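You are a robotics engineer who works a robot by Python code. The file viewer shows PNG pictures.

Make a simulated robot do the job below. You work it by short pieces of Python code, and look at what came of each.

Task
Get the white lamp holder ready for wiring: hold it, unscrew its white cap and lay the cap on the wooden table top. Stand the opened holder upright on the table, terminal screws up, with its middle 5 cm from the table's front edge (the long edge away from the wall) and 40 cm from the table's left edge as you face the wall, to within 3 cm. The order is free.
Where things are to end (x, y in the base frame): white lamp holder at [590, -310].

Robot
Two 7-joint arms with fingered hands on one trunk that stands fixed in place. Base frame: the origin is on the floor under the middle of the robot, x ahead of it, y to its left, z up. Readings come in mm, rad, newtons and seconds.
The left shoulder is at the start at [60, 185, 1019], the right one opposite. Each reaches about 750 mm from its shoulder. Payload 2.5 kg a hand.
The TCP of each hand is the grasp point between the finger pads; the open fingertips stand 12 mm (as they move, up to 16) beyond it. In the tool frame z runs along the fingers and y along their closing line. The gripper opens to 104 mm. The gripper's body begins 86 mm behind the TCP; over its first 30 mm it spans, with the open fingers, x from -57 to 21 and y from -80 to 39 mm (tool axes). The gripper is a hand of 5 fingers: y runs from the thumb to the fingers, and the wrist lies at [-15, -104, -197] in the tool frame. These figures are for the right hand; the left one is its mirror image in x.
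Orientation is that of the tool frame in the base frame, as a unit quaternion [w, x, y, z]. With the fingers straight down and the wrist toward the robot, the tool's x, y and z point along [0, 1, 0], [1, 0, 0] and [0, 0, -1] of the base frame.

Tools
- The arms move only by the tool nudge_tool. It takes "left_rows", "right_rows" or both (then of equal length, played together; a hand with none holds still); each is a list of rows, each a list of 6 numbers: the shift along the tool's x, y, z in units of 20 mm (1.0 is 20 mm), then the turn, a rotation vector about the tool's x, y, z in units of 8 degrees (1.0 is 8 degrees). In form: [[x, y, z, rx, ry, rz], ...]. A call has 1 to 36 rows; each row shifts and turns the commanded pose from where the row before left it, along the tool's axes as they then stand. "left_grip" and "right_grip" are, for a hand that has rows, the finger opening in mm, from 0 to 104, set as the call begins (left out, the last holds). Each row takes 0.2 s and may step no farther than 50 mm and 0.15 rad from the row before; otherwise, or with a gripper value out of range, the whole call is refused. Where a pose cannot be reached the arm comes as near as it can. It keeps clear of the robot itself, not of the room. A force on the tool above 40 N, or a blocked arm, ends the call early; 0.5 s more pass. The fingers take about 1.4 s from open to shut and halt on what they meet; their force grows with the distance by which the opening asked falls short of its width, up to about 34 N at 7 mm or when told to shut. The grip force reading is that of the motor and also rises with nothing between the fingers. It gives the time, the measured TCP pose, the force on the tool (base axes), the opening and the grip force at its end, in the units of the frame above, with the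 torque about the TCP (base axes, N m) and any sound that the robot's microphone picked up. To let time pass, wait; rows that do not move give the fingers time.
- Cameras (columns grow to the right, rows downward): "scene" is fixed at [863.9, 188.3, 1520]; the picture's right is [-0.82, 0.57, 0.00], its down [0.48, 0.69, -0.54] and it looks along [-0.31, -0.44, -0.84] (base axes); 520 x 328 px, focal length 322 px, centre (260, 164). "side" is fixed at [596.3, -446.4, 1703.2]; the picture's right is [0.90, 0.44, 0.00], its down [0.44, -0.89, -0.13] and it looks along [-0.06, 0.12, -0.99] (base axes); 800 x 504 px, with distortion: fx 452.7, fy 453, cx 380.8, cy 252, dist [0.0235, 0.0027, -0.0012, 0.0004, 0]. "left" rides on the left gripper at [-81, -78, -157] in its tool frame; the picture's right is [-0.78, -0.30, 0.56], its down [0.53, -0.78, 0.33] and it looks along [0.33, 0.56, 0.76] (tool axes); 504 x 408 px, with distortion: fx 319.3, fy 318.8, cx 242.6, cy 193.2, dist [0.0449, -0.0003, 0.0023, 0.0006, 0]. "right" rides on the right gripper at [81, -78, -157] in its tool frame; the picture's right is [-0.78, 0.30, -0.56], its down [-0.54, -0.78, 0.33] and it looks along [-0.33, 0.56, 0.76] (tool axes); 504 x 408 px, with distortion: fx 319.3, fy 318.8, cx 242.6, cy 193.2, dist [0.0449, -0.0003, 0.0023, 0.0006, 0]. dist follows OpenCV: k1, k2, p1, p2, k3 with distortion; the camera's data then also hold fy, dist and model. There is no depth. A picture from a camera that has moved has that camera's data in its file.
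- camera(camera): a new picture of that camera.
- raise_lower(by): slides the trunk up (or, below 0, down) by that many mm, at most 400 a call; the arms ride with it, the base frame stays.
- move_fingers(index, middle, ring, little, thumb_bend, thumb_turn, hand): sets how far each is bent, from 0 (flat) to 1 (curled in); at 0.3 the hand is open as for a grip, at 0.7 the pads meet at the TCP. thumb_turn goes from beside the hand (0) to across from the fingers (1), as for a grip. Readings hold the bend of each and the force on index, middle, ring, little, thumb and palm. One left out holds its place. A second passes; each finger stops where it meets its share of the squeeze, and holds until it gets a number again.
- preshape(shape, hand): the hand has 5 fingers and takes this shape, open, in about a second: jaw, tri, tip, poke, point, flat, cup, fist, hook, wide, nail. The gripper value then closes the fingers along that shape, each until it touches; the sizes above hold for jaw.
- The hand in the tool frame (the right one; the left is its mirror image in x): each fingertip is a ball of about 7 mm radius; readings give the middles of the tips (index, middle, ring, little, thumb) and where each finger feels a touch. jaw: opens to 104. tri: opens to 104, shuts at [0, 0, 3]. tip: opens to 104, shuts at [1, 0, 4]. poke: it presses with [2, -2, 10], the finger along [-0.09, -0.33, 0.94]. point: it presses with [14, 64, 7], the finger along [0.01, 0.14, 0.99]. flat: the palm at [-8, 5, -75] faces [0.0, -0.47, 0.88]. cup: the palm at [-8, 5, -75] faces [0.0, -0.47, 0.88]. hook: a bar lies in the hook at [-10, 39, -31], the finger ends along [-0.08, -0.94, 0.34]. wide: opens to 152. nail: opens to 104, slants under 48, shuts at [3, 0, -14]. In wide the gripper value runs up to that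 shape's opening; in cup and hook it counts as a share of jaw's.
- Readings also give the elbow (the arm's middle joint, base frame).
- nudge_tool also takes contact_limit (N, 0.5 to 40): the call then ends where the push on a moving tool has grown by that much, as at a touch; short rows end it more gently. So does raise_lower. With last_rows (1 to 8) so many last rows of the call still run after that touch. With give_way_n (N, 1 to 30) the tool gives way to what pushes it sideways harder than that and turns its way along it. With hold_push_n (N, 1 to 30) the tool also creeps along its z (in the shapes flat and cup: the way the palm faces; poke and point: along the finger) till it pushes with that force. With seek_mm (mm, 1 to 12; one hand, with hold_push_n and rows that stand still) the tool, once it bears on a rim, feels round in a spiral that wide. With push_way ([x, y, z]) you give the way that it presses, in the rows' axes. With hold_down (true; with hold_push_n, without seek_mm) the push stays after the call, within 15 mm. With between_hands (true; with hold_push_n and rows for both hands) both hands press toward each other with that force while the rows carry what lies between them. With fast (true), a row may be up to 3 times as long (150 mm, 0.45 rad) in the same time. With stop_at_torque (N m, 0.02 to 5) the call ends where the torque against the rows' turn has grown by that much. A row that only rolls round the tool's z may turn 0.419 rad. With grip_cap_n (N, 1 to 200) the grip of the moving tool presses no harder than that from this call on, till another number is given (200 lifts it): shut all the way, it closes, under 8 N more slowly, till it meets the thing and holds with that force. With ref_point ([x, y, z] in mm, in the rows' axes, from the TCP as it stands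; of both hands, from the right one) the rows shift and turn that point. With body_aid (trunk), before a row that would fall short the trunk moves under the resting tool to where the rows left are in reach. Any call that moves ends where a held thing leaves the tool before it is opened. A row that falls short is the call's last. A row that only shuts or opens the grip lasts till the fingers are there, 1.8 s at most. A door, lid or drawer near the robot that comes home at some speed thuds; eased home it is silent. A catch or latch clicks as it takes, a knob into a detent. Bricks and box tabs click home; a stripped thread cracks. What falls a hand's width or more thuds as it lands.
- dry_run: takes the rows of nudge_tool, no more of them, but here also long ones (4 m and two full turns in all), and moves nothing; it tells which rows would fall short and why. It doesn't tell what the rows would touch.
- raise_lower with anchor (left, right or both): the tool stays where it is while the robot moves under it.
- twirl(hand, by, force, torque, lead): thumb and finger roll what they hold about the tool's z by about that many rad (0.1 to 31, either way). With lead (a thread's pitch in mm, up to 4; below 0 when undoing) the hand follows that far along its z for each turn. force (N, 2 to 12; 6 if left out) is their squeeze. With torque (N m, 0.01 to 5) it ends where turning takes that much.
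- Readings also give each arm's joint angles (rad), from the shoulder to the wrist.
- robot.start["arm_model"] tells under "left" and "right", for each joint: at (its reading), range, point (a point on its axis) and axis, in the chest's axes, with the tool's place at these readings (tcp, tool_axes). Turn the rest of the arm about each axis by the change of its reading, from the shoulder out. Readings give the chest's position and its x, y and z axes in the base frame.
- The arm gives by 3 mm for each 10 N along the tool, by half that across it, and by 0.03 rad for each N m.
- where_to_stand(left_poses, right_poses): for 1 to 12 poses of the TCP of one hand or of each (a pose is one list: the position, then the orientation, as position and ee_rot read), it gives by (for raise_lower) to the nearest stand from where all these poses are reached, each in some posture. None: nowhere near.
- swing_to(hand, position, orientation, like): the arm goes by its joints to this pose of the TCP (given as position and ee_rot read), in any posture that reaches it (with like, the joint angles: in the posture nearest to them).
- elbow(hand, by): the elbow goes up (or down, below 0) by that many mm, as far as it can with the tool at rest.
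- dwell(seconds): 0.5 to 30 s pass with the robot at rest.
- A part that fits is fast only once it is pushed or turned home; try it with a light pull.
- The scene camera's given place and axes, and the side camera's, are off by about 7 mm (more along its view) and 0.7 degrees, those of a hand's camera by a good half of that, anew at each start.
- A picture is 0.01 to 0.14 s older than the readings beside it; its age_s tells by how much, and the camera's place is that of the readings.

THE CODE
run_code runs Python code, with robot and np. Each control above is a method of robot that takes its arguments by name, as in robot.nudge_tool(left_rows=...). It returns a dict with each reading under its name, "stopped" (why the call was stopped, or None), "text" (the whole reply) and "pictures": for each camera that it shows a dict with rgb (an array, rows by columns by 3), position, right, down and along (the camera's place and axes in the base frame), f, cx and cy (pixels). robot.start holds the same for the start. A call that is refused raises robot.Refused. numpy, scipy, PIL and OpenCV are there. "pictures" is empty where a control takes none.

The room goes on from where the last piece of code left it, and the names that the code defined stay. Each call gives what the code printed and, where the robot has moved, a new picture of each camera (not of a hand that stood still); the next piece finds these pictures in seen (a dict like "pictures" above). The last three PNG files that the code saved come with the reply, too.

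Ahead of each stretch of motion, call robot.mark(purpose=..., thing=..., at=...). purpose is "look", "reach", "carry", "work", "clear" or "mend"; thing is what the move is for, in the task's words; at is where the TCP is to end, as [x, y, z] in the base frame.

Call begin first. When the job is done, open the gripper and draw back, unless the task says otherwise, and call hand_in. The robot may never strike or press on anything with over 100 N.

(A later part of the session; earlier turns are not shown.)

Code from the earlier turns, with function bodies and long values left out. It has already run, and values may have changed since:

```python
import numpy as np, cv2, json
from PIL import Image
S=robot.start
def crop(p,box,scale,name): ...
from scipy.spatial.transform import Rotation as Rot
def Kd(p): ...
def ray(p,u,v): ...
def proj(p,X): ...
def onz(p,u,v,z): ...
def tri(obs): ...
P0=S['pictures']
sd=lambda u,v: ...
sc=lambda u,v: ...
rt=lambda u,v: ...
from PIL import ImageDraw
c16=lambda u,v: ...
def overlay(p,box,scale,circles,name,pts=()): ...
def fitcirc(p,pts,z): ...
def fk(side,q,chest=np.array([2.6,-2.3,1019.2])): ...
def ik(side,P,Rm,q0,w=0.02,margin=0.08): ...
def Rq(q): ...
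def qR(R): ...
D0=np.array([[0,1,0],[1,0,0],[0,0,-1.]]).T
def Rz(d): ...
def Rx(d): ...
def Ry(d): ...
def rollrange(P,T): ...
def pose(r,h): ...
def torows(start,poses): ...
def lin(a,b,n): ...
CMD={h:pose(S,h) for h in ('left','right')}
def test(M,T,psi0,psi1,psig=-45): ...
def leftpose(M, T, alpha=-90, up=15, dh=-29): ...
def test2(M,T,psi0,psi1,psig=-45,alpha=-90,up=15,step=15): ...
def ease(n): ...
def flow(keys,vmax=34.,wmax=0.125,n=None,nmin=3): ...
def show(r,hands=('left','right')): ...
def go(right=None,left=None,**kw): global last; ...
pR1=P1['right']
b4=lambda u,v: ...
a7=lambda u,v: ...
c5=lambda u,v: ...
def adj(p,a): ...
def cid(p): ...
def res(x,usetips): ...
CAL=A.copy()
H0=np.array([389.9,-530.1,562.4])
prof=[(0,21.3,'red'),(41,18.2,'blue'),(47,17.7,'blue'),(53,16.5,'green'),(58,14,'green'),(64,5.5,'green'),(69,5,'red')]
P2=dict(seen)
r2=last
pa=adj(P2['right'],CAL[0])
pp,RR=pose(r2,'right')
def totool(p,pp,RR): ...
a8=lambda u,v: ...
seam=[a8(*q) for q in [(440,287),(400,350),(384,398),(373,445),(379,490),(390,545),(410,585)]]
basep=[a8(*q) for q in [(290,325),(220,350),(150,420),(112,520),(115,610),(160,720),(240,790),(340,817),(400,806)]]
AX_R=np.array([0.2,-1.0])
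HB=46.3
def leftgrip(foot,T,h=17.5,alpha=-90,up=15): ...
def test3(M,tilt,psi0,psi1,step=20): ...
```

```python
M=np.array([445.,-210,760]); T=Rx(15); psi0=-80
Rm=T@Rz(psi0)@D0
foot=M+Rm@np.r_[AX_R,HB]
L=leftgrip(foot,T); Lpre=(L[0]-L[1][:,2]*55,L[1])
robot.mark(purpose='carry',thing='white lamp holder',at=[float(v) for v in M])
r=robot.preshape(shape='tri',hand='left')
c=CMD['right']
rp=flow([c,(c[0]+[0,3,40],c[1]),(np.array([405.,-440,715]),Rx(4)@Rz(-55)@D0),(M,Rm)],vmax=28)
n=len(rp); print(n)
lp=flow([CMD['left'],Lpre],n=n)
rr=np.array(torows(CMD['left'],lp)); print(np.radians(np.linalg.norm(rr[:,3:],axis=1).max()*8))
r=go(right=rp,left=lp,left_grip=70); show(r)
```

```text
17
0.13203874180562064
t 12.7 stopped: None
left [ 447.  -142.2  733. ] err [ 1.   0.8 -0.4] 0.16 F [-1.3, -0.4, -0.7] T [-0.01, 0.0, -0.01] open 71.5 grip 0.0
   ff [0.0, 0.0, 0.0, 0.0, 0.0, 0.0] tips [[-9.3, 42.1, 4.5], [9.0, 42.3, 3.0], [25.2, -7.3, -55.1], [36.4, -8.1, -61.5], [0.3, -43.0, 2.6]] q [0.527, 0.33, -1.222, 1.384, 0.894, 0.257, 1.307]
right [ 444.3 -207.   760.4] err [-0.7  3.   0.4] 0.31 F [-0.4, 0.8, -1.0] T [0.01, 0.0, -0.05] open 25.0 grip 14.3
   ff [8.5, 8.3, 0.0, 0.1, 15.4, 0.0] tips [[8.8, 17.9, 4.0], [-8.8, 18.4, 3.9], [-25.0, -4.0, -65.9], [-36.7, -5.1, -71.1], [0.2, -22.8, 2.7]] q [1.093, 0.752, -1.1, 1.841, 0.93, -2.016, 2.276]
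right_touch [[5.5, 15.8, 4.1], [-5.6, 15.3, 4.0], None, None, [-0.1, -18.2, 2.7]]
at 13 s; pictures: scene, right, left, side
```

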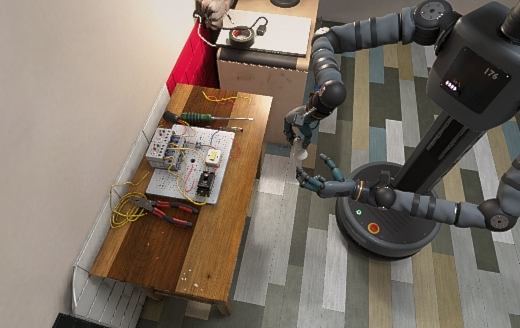

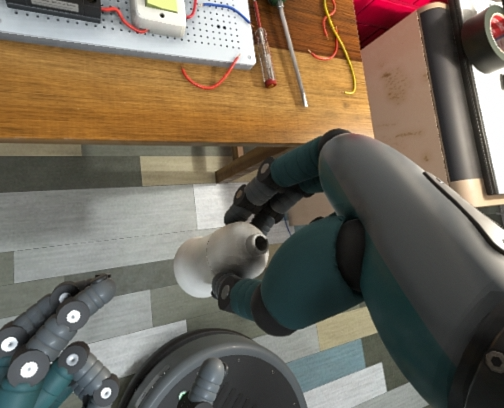

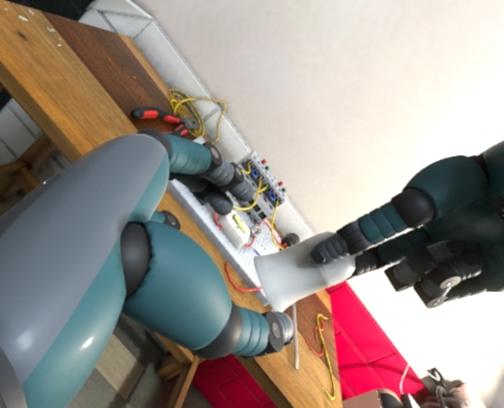

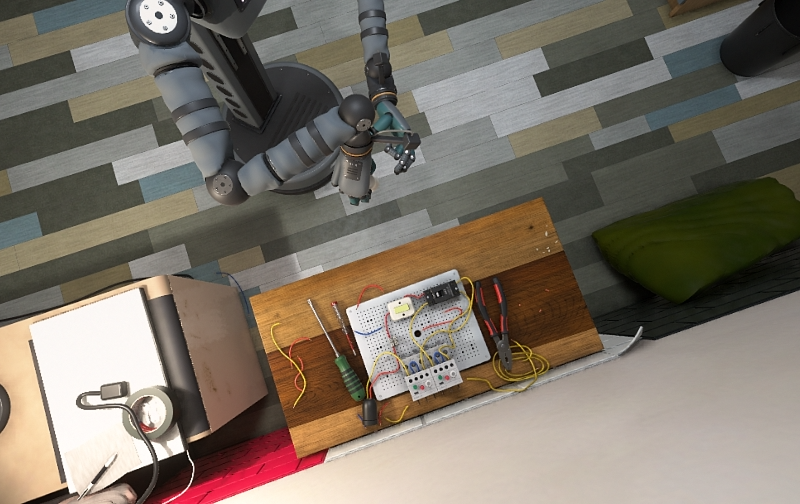

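```python
P3=dict(seen); r3=last
print(r3['text'])
# tool pose from the camera's data
def campose(h,pc):
    p0,R0=pose(S,h); c=totool(P0[h],p0,R0)
    B0=np.array([c['right'],c['down'],c['along']]).T; B=np.array([pc['right'],pc['down'],pc['along']]).T
    R=Rot.from_matrix(B@np.linalg.inv(B0)).as_matrix(); return pc['position']-R@c['position'],R
print(campose('right',P3['right'])[0],campose('left',P3['left'])[0])
pp,RR=campose('right',P3['right'])
def overlay2(p,box,scale,foot,R,prof,name,pts=()):
    im=Image.fromarray(p['rgb']).crop(box); im=im.resize((im.width*scale,im.height*scale),Image.BICUBIC)
    d=ImageDraw.Draw(im); t=np.linspace(0,2*np.pi,60)
    for h,r,col in prof:
        X=foot+np.stack([r*np.cos(t),r*np.sin(t),h+0*t],1)@R.T
        q=(proj(p,X)+.5-np.array(box[:2]))*scale; d.line([tuple(a) for a in q],fill=col,width=1)
    for X,col in pts:
        q=(proj(p,X)[0]+.5-np.array(box[:2]))*scale; d.ellipse([q[0]-4,q[1]-4,q[0]+4,q[1]+4],outline=col)
    im.save(name)
prof=[(0,21.4,'red'),(20,18,'orange'),(41,18,'blue'),(52,17,'green'),(70,5,'red')]
foot=pp+RR@np.r_[AX_R,HB]; Th=RR@np.diag([1,-1,-1.])
pl_,Rl_=campose('left',P3['left'])
pts=[(pp+RR@np.array(t_),'yellow') for t_ in r3['right_fingertips']]+[(pl_+Rl_@np.array(t_),'cyan') for t_ in r3['left_fingertips']]
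overlay2(P3['left'],(205,165,395,360),5,foot,Th,prof,'a.png',pts)
crop(P3['left'],(235,210,375,330),8,'b.png')
overlay2(adj(P3['right'],CAL[0]),(60,195,290,408),5,foot,Th,prof,'c.png',pts)
```

```text
clock: 12.7
left_position: [447.0, -142.2, 733.0]
left_ee_rot: [0.5, 0.501, 0.499, -0.5]
left_contact_force: [-1.3, -0.4, -0.7]
left_wrist_torque: [-0.01, 0.0, -0.01]
left_opening: 71.5
left_gripper_force: 0.0
left_shape: tri
left_bend: [0.43, 0.43, 0.95, 0.96, 0.43, 0.99]
left_finger forces: [0.0, 0.0, 0.0, 0.0, 0.0, 0.0]
left_fingertips: [[-9.3, 42.1, 4.5], [9.0, 42.3, 3.0], [25.2, -7.3, -55.1], [36.4, -8.1, -61.5], [0.3, -43.0, 2.6]]
left_joint angles: [0.527, 0.33, -1.222, 1.384, 0.894, 0.257, 1.307]
left_elbow: [200.2, 255.2, 797.1]
right_position: [444.3, -207.0, 760.4]
right_ee_rot: [-0.128, 0.988, 0.087, 0.013]
right_contact_force: [-0.4, 0.8, -1.0]
right_wrist_torque: [0.01, 0.0, -0.05]
right_opening: 25.0
right_gripper_force: 14.3
right_shape: tri
right_bend: [0.61, 0.61, 1.0, 1.0, 0.58, 1.0]
right_finger forces: [8.5, 8.3, 0.0, 0.1, 15.4, 0.0]
right_fingertips: [[8.8, 17.9, 4.0], [-8.8, 18.4, 3.9], [-25.0, -4.0, -65.9], [-36.7, -5.1, -71.1], [0.2, -22.8, 2.7]]
right_touch: [[5.5, 15.8, 4.1], [-5.6, 15.3, 4.0], -, -, [-0.1, -18.2, 2.7]]
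right_joint angles: [1.093, 0.752, -1.1, 1.841, 0.93, -2.016, 2.276]
right_elbow: [250.6, -357.8, 931.4]
left joints allow a turn about the tool's z of: [0.873, -2.443]
right joints allow a turn about the tool's z of: [0.873, -4.712]
trunk travel left (down, up): [-574.0, 276.0]
chest position: [3.6, -1.1, 1020.1]
chest axes: [[1.0, 0.0, -0.0036], [0.0, 1.0, 0.001], [0.0036, -0.001, 1.0]]
[ 443.326 -210.035  759.171] [ 445.335 -140.775  733.982]
at 13 s; pictures: a.png, b.png, c.png
```

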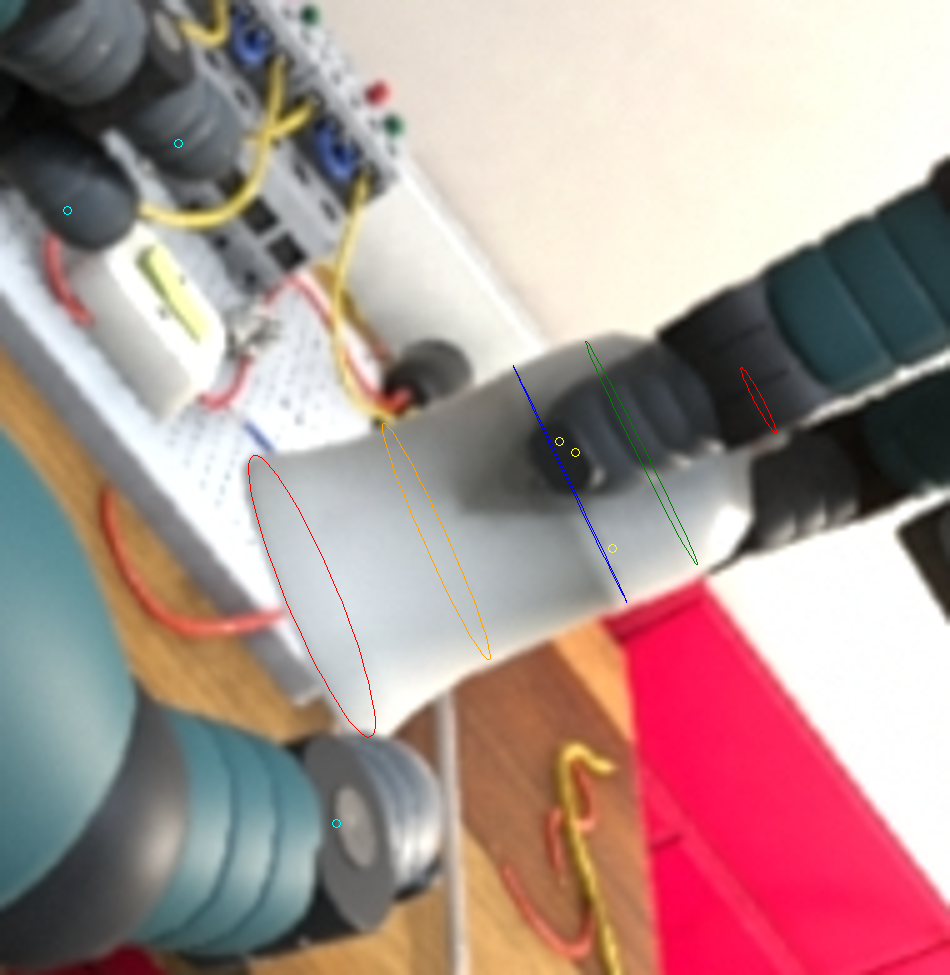

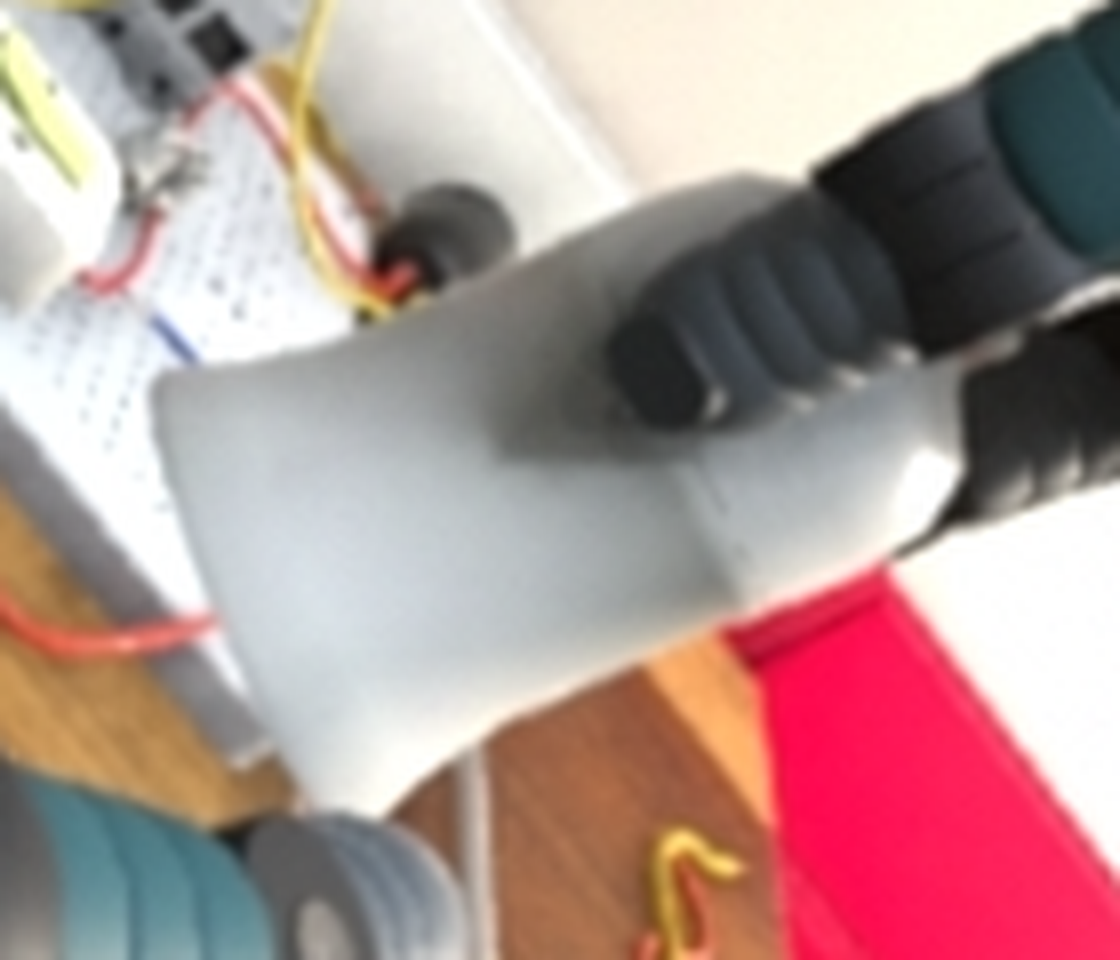

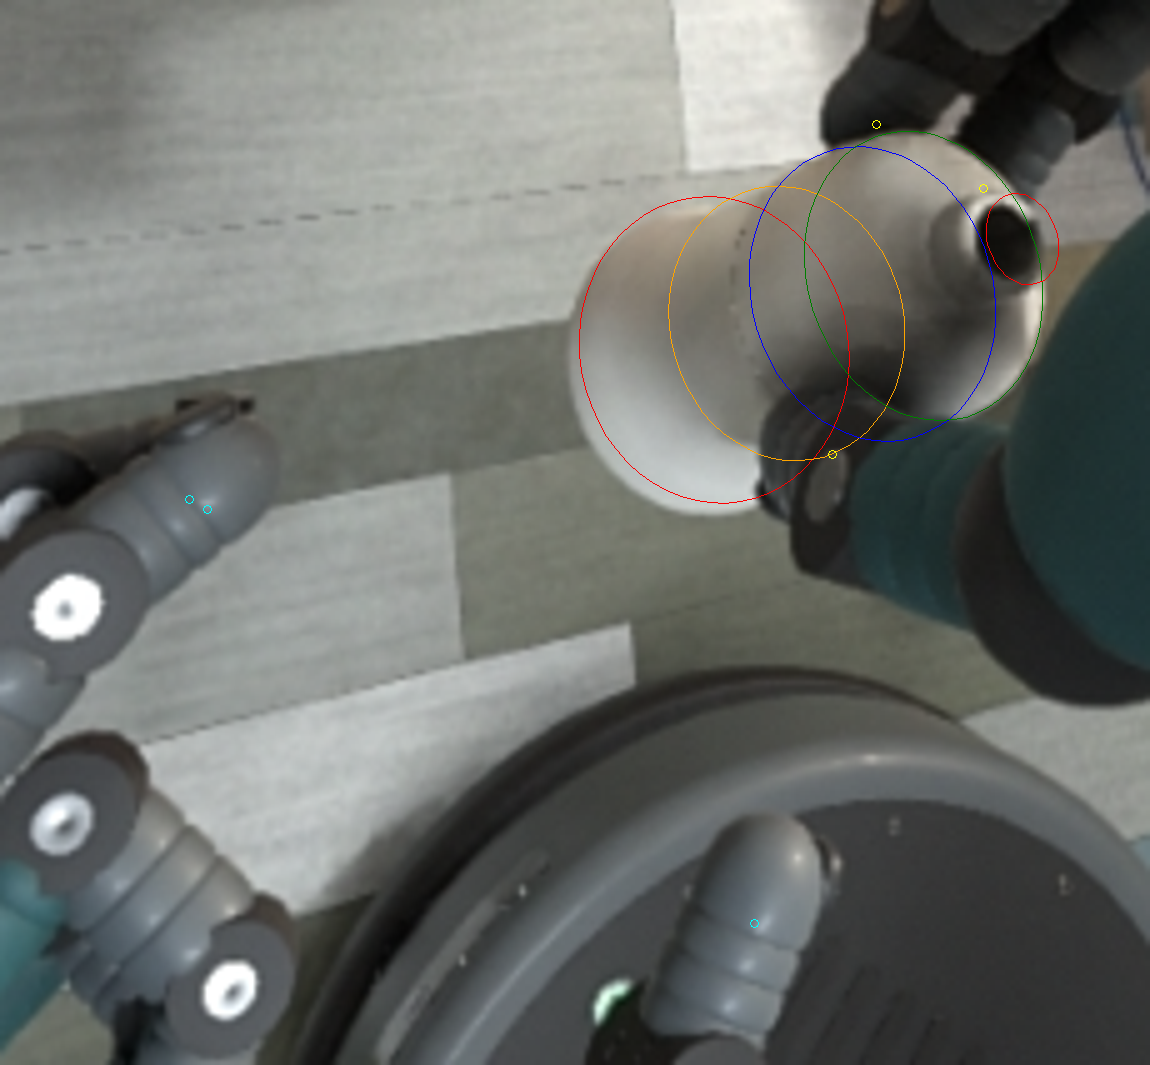

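```python
HB=48.8
foot=M+Rm@np.r_[AX_R,HB]
L=leftgrip(foot,T,h=16.5)
robot.mark(purpose='reach',thing='white lamp holder',at=[float(v) for v in L[0]])
r=go(left=flow([CMD['left'],L],vmax=16),left_grip=60); show(r)
r=go(left=[L],left_grip=0,grip_cap_n=28); show(r)
```

```text
t 14.1 stopped: None
left [ 445.1 -195.9  730.2] err [-0.9  1.2  0.2] 0.25 F [-0.1, 0.4, 0.6] T [0.02, 0.03, 0.0] open 60.7 grip 0.0
   ff [0.1, 0.0, 0.0, 0.0, 0.0, 0.0] tips [[-9.8, 37.3, 4.4], [9.2, 36.8, 4.8], [25.2, -7.3, -55.1], [36.4, -8.1, -61.5], [0.2, -38.1, 3.1]] q [0.517, 0.138, -1.194, 1.234, 0.876, 0.237, 1.241]
right [ 444.3 -207.2  760.4] err [-0.7  2.8  0.4] 0.31 F [0.0, -0.4, 0.1] T [-0.01, 0.02, 0.02] open 25.0 grip 14.9
   ff [8.4, 8.4, 0.0, 0.0, 15.4, 0.0] tips [[8.8, 17.9, 4.0], [-8.8, 18.4, 3.9], [-25.0, -4.0, -65.9], [-36.7, -5.1, -71.1], [0.2, -22.8, 2.7]] q [1.094, 0.752, -1.101, 1.841, 0.93, -2.018, 2.276]
right_touch [[5.8, 14.5, 4.0], [-6.0, 14.6, 4.5], None, None, [-0.9, -17.8, 3.2]]
t 15.8 stopped: None
left [ 446.5 -196.5  729.8] err [ 0.5  0.6 -0.2] 0.16 F [-1.1, 0.9, 0.7] T [0.01, -0.02, 0.0] open 30.1 grip 28.0
   ff [8.9, 8.0, 0.0, 0.0, 17.7, 0.0] tips [[-8.7, 19.2, 4.9], [8.4, 21.3, 3.1], [25.4, -6.3, -57.0], [36.0, -7.3, -63.9], [-0.2, -24.5, 3.0]] q [0.515, 0.136, -1.192, 1.236, 0.876, 0.234, 1.239]
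right [ 444.4 -207.1  760.5] err [-0.6  2.9  0.5] 0.31 F [0.5, -0.3, 0.1] T [0.0, -0.02, 0.04] open 25.1 grip 15.5
   ff [9.0, 8.1, 0.1, 0.1, 15.0, 0.1] tips [[8.8, 17.9, 4.0], [-8.8, 18.4, 3.9], [-25.0, -4.0, -65.9], [-36.7, -5.1, -71.1], [0.2, -22.8, 2.7]] q [1.094, 0.752, -1.1, 1.841, 0.93, -2.016, 2.276]
left_touch [[-8.7, 15.2, 3.6], [9.2, 15.9, 3.1], None, None, [2.0, -21.2, 2.7]]
right_touch [[6.2, 15.1, 3.6], [-5.5, 15.5, 4.5], None, None, [-0.7, -17.9, 2.5]]
at 16 s; pictures: scene, left, side
```

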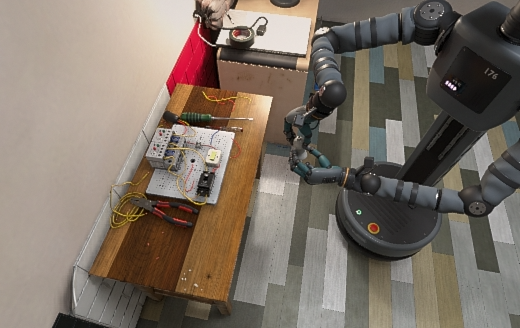

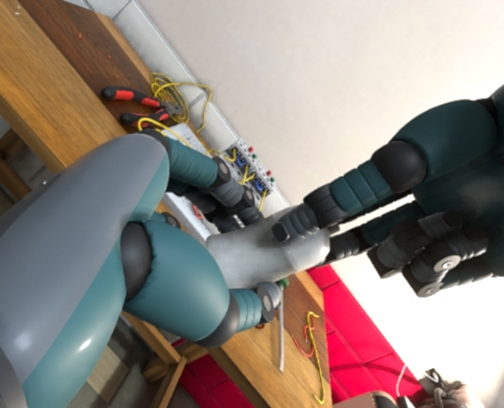

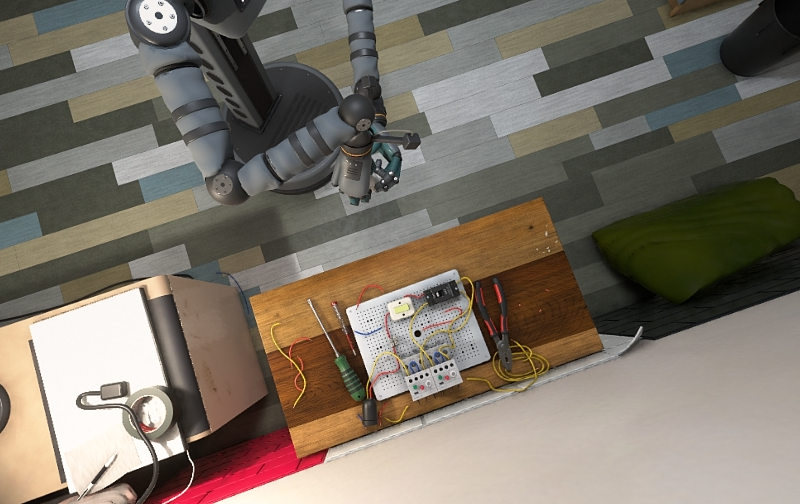

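```python
r=robot.camera(camera='left'); print(r['text'])
crop(r['pictures']['left'],(190,160,370,330),6,'a.png')
r=robot.camera(camera='right'); crop(r['pictures']['right'],(120,160,320,360),5,'b.png')
def stroke(start,deg,lift,n,ax=AX_R,pull=0):
    p,R=start; c=p+R@np.r_[ax,0]; out=[]
    for u in ease(n):
        R2=R@Rz(-deg*u); z=lift*u+pull*np.clip((u-0.85)/0.15,0,1)
        out.append((c-R2@np.r_[ax,0]-R[:,2]*z,R2))
    return out
st=stroke(CMD['right'],260,1.5,24)
print(robot.dry_run(right_rows=torows(CMD['right'],st))['text'])
print(np.array(torows(CMD['right'],st)))
```

```text
taken
every row is in reach
right fingertips at the last pose, as now bent (base frame): [[424.0, -216.0, 756.0], [423.0, -198.0, 760.0], [447.0, -201.0, 832.0], [447.0, -190.0, 840.0], [465.0, -207.0, 759.0]]
[[ 0.003  0.001 -0.001 -0.    -0.    -0.443]
 [ 0.005  0.001 -0.001  0.     0.    -0.65 ]
 [ 0.006  0.001 -0.002  0.     0.    -0.851]
 [ 0.007  0.001 -0.002 -0.     0.    -1.044]
 [ 0.009  0.001 -0.003  0.    -0.    -1.224]
 [ 0.01   0.001 -0.003 -0.    -0.    -1.39 ]
 [ 0.011  0.001 -0.004 -0.    -0.    -1.537]
 [ 0.012  0.001 -0.004  0.    -0.    -1.664]
 [ 0.013  0.001 -0.004 -0.     0.    -1.768]
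 [ 0.013  0.001 -0.004 -0.    -0.    -1.848]
 [ 0.013  0.001 -0.004 -0.     0.    -1.902]
 [ 0.014  0.001 -0.004  0.    -0.    -1.929]
 [ 0.014  0.001 -0.004 -0.    -0.    -1.929]
 [ 0.013  0.001 -0.004  0.    -0.    -1.902]
 [ 0.013  0.001 -0.004 -0.    -0.    -1.848]
 [ 0.013  0.001 -0.004  0.    -0.    -1.768]
 [ 0.012  0.001 -0.004 -0.    -0.    -1.664]
 [ 0.011  0.001 -0.004 -0.     0.    -1.537]
 [ 0.01   0.001 -0.003  0.     0.    -1.39 ]
 [ 0.009  0.001 -0.003 -0.    -0.    -1.224]
 [ 0.007  0.001 -0.002  0.     0.    -1.044]
 [ 0.006  0.001 -0.002  0.    -0.    -0.851]
 [ 0.005  0.001 -0.001 -0.    -0.    -0.65 ]
 [ 0.003  0.001 -0.001  0.     0.    -0.443]]
at 16 s; pictures: scene, side, a.png, b.png
```

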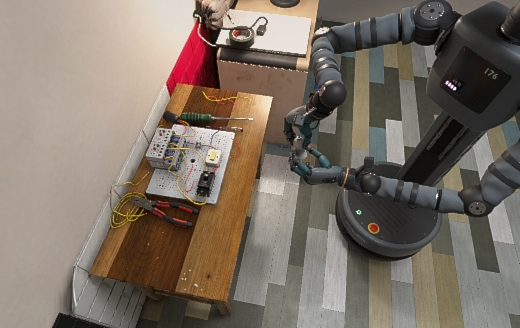

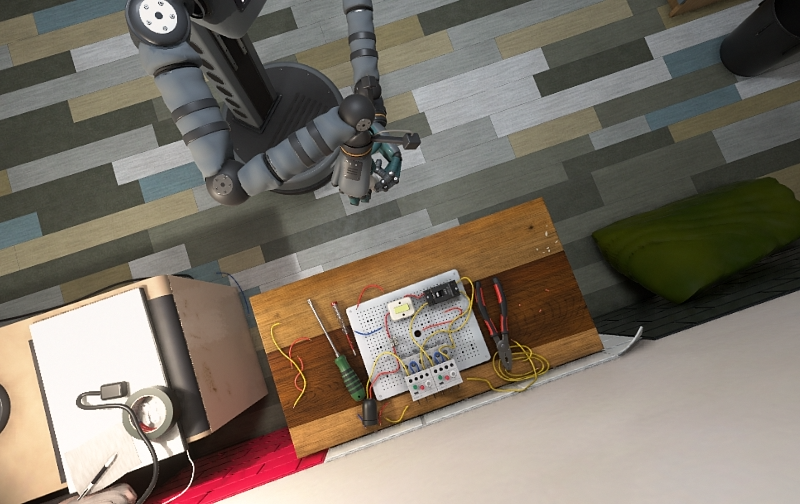

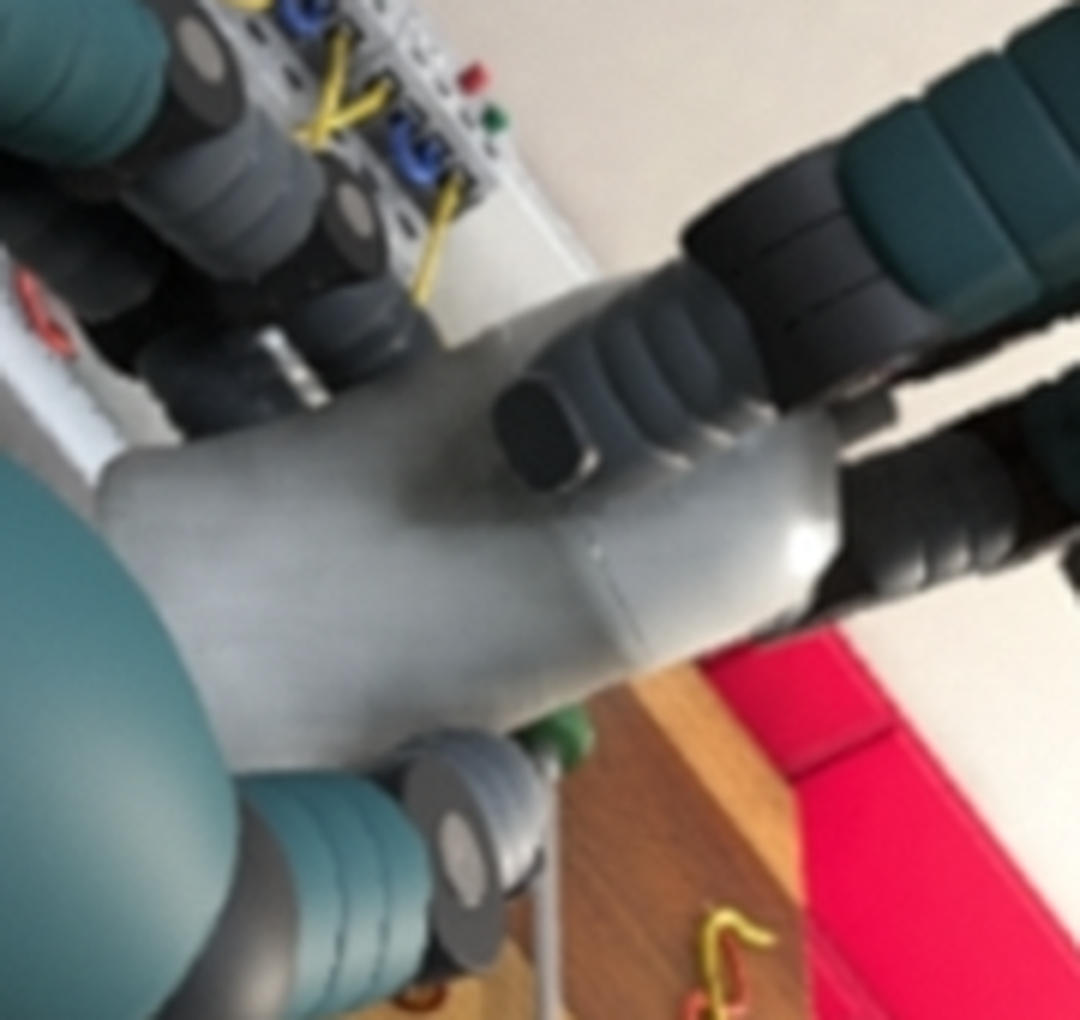

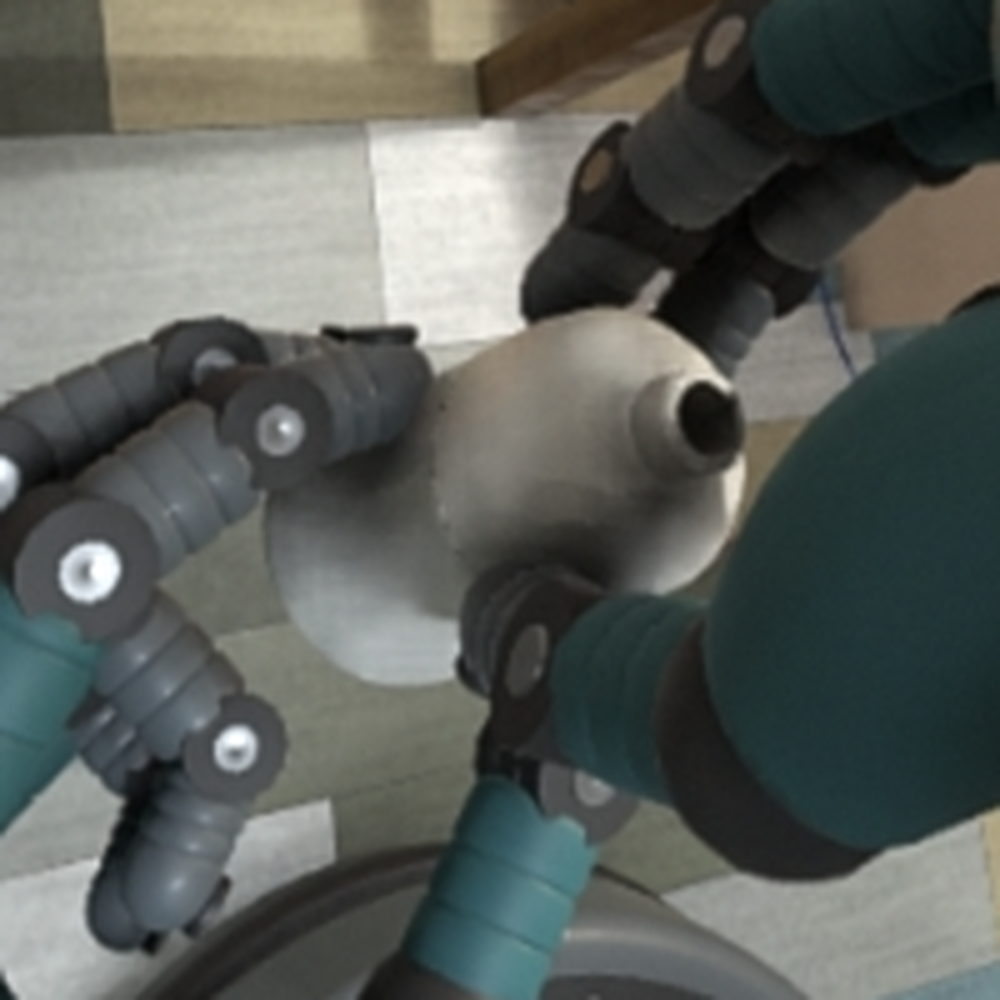

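```python
robot.mark(purpose='work',thing='white cap',at=[float(v) for v in M])
R_start=CMD['right']
st=[CMD['right']]+stroke(CMD['right'],260,1.5,24)
try:
    r=go(right=st,right_grip=0,grip_cap_n=26,stop_at_torque=0.4)
except robot.Refused as e:
    print('refused',e)
    p_,R_=CMD['right']; c_=p_+R_@np.r_[AX_R,0]
    w=np.r_[0.35,0.6,0.85,np.ones(30),0.85,0.6,0.35]; us=np.cumsum(w)/w.sum()
    st=[(c_-(R_@Rz(-260*u))@np.r_[AX_R,0]-R_[:,2]*1.5*u,R_@Rz(-260*u)) for u in us]
    r=go(right=st,right_grip=0,grip_cap_n=26,stop_at_torque=0.4)
show(r); print([l for l in r['text'].split('\n') if 'allow' in l or 'sound' in l or 'stop' in l])
```

```text
t 21.3 stopped: None
left [ 446.  -196.6  730.1] err [-0.   0.5  0.1] 0.0 F [2.1, 0.0, 0.0] T [0.01, 0.0, -0.02] open 24.1 grip 27.9
   ff [14.9, 13.0, 0.0, 0.0, 26.0, 0.0] tips [[-8.7, 19.2, 4.9], [8.3, 19.9, 3.1], [25.2, -3.6, -65.3], [37.0, -6.3, -69.6], [-1.5, -24.9, 3.3]] q [0.51, 0.134, -1.182, 1.239, 0.862, 0.227, 1.244]
right [ 441.3 -207.3  762.1] err [-2.7  1.9  0.3] 0.2 F [-1.8, 0.2, 1.0] T [0.02, 0.01, 0.02] open 21.3 grip 25.8
   ff [14.1, 14.9, 0.1, 0.1, 23.5, 0.1] tips [[9.8, 16.7, 4.3], [-8.2, 18.3, 2.9], [-25.0, -4.0, -65.9], [-36.7, -5.1, -71.1], [1.3, -23.2, 3.0]] q [1.433, 0.557, -1.532, 0.902, 1.951, -1.998, -2.806]
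left_touch [[-9.1, 15.3, 3.1], [9.2, 16.8, 2.8], None, None, [0.4, -20.0, 3.4]]
right_touch [[7.1, 13.5, 3.0], [-5.4, 15.0, 4.4], None, None, [1.1, -19.5, 3.1]]
["right joints allow a turn about the tool's z of: [2.443, -0.175]"]
at 21 s; pictures: scene, right, left, side
```

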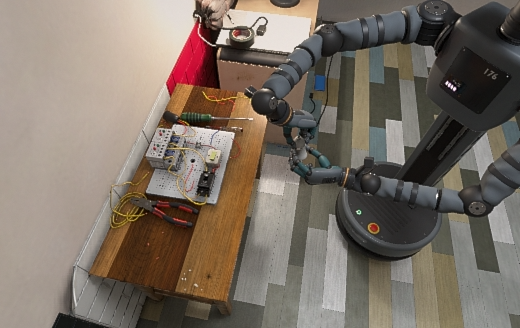

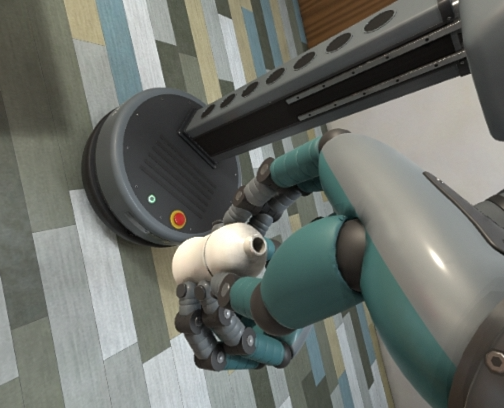

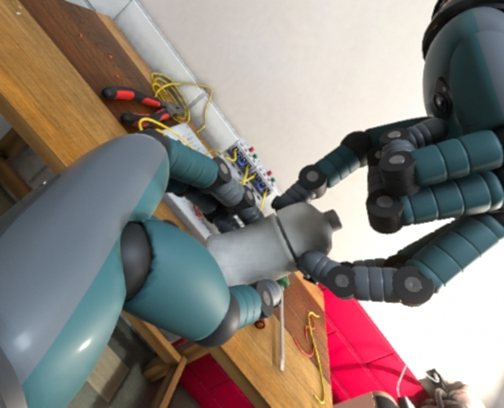

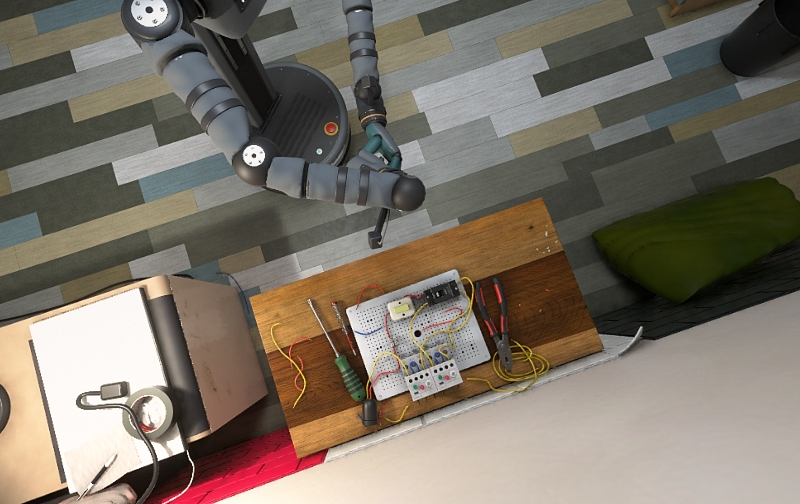

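```python
P4=dict(seen); r4=last
crop(P4['left'],(220,170,360,310),8,'a.png')
crop(P4['right'],(160,195,290,320),8,'b.png')
```

```text
at 21 s; pictures: a.png, b.png
```

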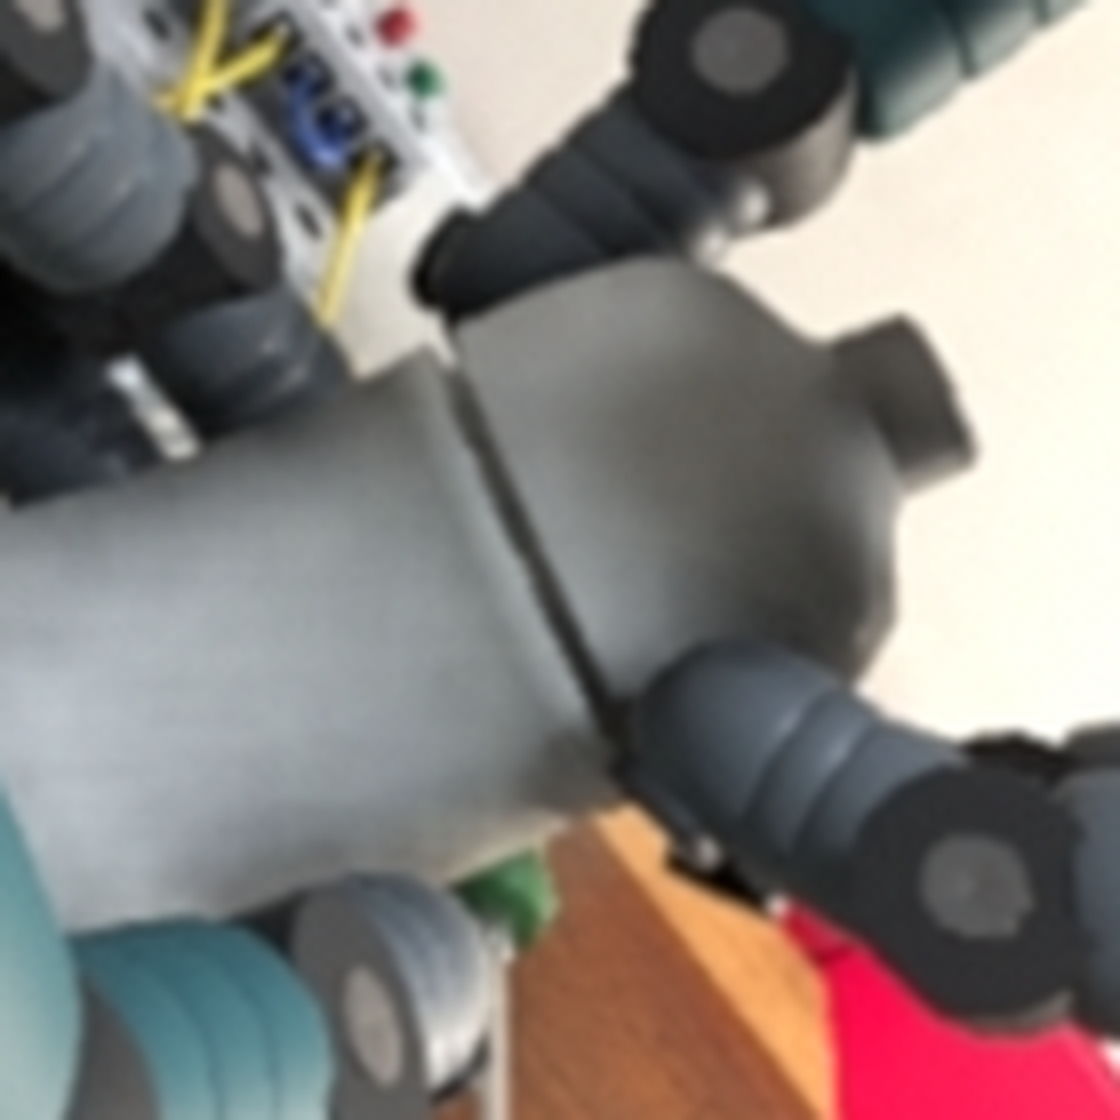

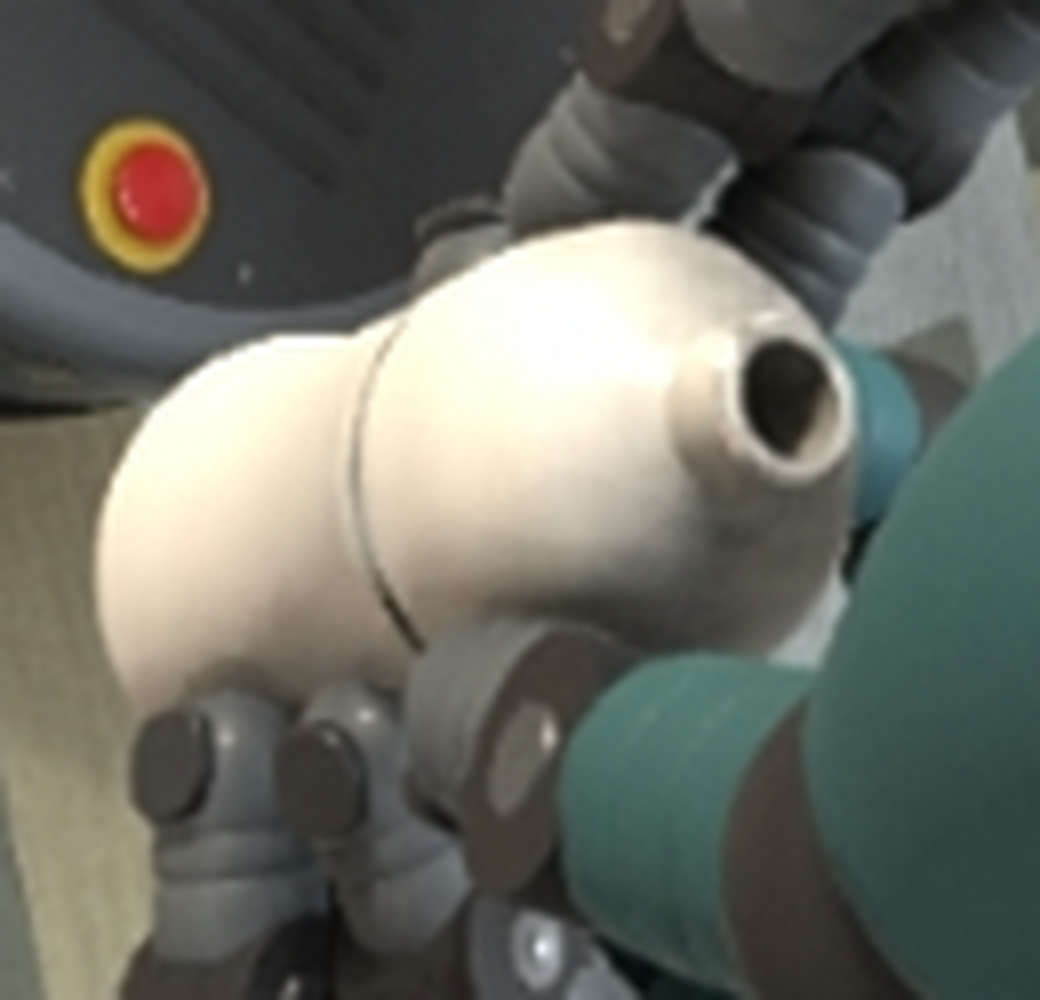

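```python
p_,R_=CMD['right']
ps=[(p_-R_[:,2]*z,R_) for z in (1,2,2,2)]
r=go(right=ps); show(r); print(r.get('right_mean force'),r.get('left_mean force'))
crop(robot.camera(camera='left')['pictures']['left'],(220,170,360,310),8,'a.png')
```

```text
t 22.2 stopped: None
left [ 446.4 -196.4  731.7] err [0.4 0.7 1.7] 0.25 F [-0.1, -0.7, 1.7] T [0.02, 0.01, 0.01] open 24.1 grip 27.6
   ff [15.1, 12.9, 0.0, 0.1, 26.1, 0.1] tips [[-8.7, 19.2, 4.9], [8.3, 19.9, 3.1], [25.2, -3.6, -65.3], [37.0, -6.3, -69.6], [-1.5, -24.9, 3.3]] q [0.51, 0.134, -1.18, 1.241, 0.862, 0.225, 1.244]
right [ 441.7 -208.4  764.8] err [-2.3  1.3  1.1] 0.18 F [-2.2, 0.7, -2.1] T [0.01, 0.0, -0.01] open 21.3 grip 26.4
   ff [14.1, 14.6, 0.0, 0.0, 23.4, 0.0] tips [[9.8, 16.7, 4.3], [-6.9, 17.2, 4.4], [-25.0, -4.0, -65.9], [-36.7, -5.1, -71.1], [1.3, -23.2, 3.0]] q [1.435, 0.555, -1.529, 0.901, 1.951, -2.004, -2.805]
left_touch [[-8.4, 15.2, 4.1], [9.0, 16.4, 2.6], None, None, [-0.6, -20.5, 2.4]]
right_touch [[6.6, 14.1, 4.2], [-4.8, 15.0, 3.6], None, None, [0.6, -18.5, 2.8]]
[-1.26, 0.44, -1.47] [1.58, -0.97, 1.18]
at 22 s; pictures: scene, side, a.png
```

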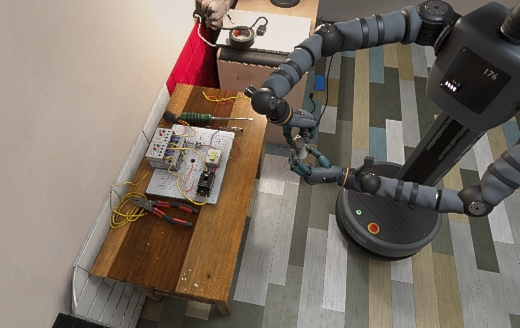

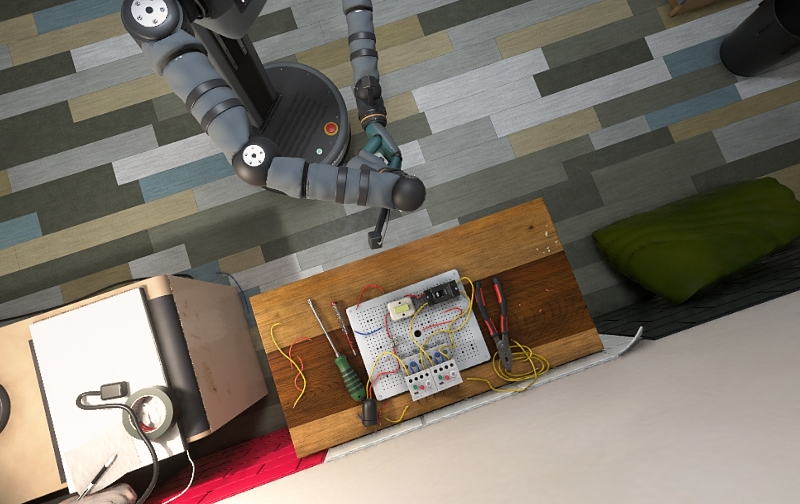

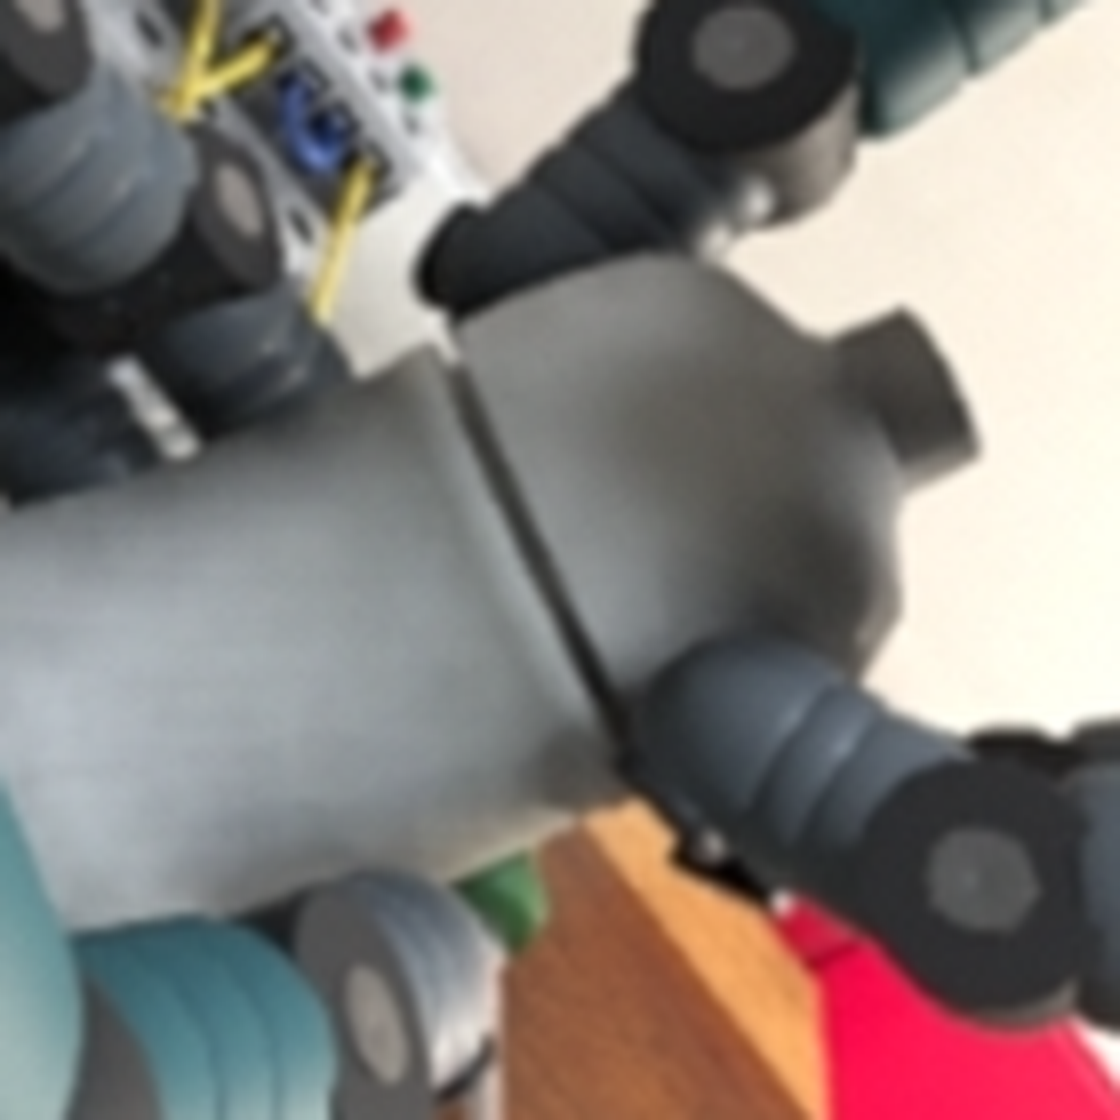

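```python
back=[CMD['right']]+stroke(CMD['right'],-255,-1.6,19)
print(robot.dry_run(right_rows=torows(CMD['right'],back))['text'].split('\n')[0])
r=go(right=back,right_grip=56); show(r)
if not r['stopped']:
    r=go(right=[CMD['right']],right_grip=0,grip_cap_n=18); show(r)
    crop(robot.camera(camera='left')['pictures']['left'],(220,170,360,310),8,'a.png')
    ff=r['right_finger forces']
    if not r['stopped'] and ff[0]>2 and ff[1]>2 and ff[4]>4 and np.linalg.norm(r['right_contact_force'])<6:
        st=stroke(CMD['right'],255,1.8,22,pull=2.0); st+=[st[-1]]*2
        r=go(right=st,stop_at_torque=0.4); show(r); print(r.get('right_mean force'),r.get('left_mean force'))
        crop(robot.camera(camera='left')['pictures']['left'],(220,170,360,310),8,'b.png')
```

```text
every row is in reach
t 27.8 stopped: None
left [ 446.8 -196.8  730.4] err [0.8 0.3 0.4] 0.16 F [0.9, 0.9, -1.1] T [0.01, 0.03, 0.0] open 23.8 grip 28.3
   ff [13.5, 13.7, 0.0, 0.0, 26.9, 0.0] tips [[-8.7, 19.2, 4.9], [8.3, 19.9, 3.1], [25.2, -3.6, -65.3], [37.0, -6.3, -69.6], [-0.3, -25.2, 3.0]] q [0.508, 0.136, -1.175, 1.251, 0.873, 0.216, 1.232]
right [ 443.4 -208.3  761.9] err [-1.7  2.2  0.1] 0.34 F [0.2, -0.3, 0.8] T [-0.02, 0.01, 0.02] open 56.1 grip 0.1
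   ff [0.1, 0.0, 0.0, 0.0, 0.0, 0.1] tips [[9.0, 34.7, 4.0], [-9.6, 34.9, 4.0], [-24.9, -7.5, -55.2], [-35.8, -7.7, -62.5], [-1.0, -34.8, 2.8]] q [1.485, 0.843, -1.597, 1.881, 1.161, -1.742, 2.36]
left_touch [[-9.2, 14.6, 4.5], [8.4, 16.1, 2.8], None, None, [1.3, -19.7, 2.7]]
t 29.5 stopped: None
left [ 446.7 -196.7  730.4] err [0.7 0.4 0.4] 0.25 F [0.2, 0.3, 0.0] T [0.02, 0.04, 0.03] open 23.8 grip 28.1
   ff [13.6, 13.7, 0.0, 0.1, 26.6, 0.0] tips [[-8.7, 19.2, 4.9], [8.3, 19.9, 3.1], [25.2, -3.6, -65.3], [37.0, -6.3, -69.6], [-0.3, -25.2, 3.0]] q [0.508, 0.138, -1.176, 1.251, 0.873, 0.218, 1.232]
right [ 443.3 -208.4  761.9] err [-1.8  2.1  0.1] 0.45 F [-0.1, 0.7, -0.2] T [0.01, 0.0, 0.01] open 30.2 grip 8.3
   ff [1.0, 1.3, 0.0, 0.0, 2.9, 0.0] tips [[8.7, 19.3, 3.9], [-9.1, 19.4, 4.3], [-24.9, -7.5, -55.2], [-35.8, -7.7, -62.5], [-0.6, -25.7, 3.0]] q [1.485, 0.843, -1.597, 1.881, 1.159, -1.742, 2.356]
left_touch [[-9.2, 14.6, 3.8], [8.6, 15.4, 3.3], None, None, [0.6, -20.1, 3.3]]
right_touch [[6.9, 14.5, 4.0], [-6.2, 14.8, 3.9], None, None, [0.4, -18.0, 3.8]]
at 30 s; pictures: scene, right, side, a.png
```

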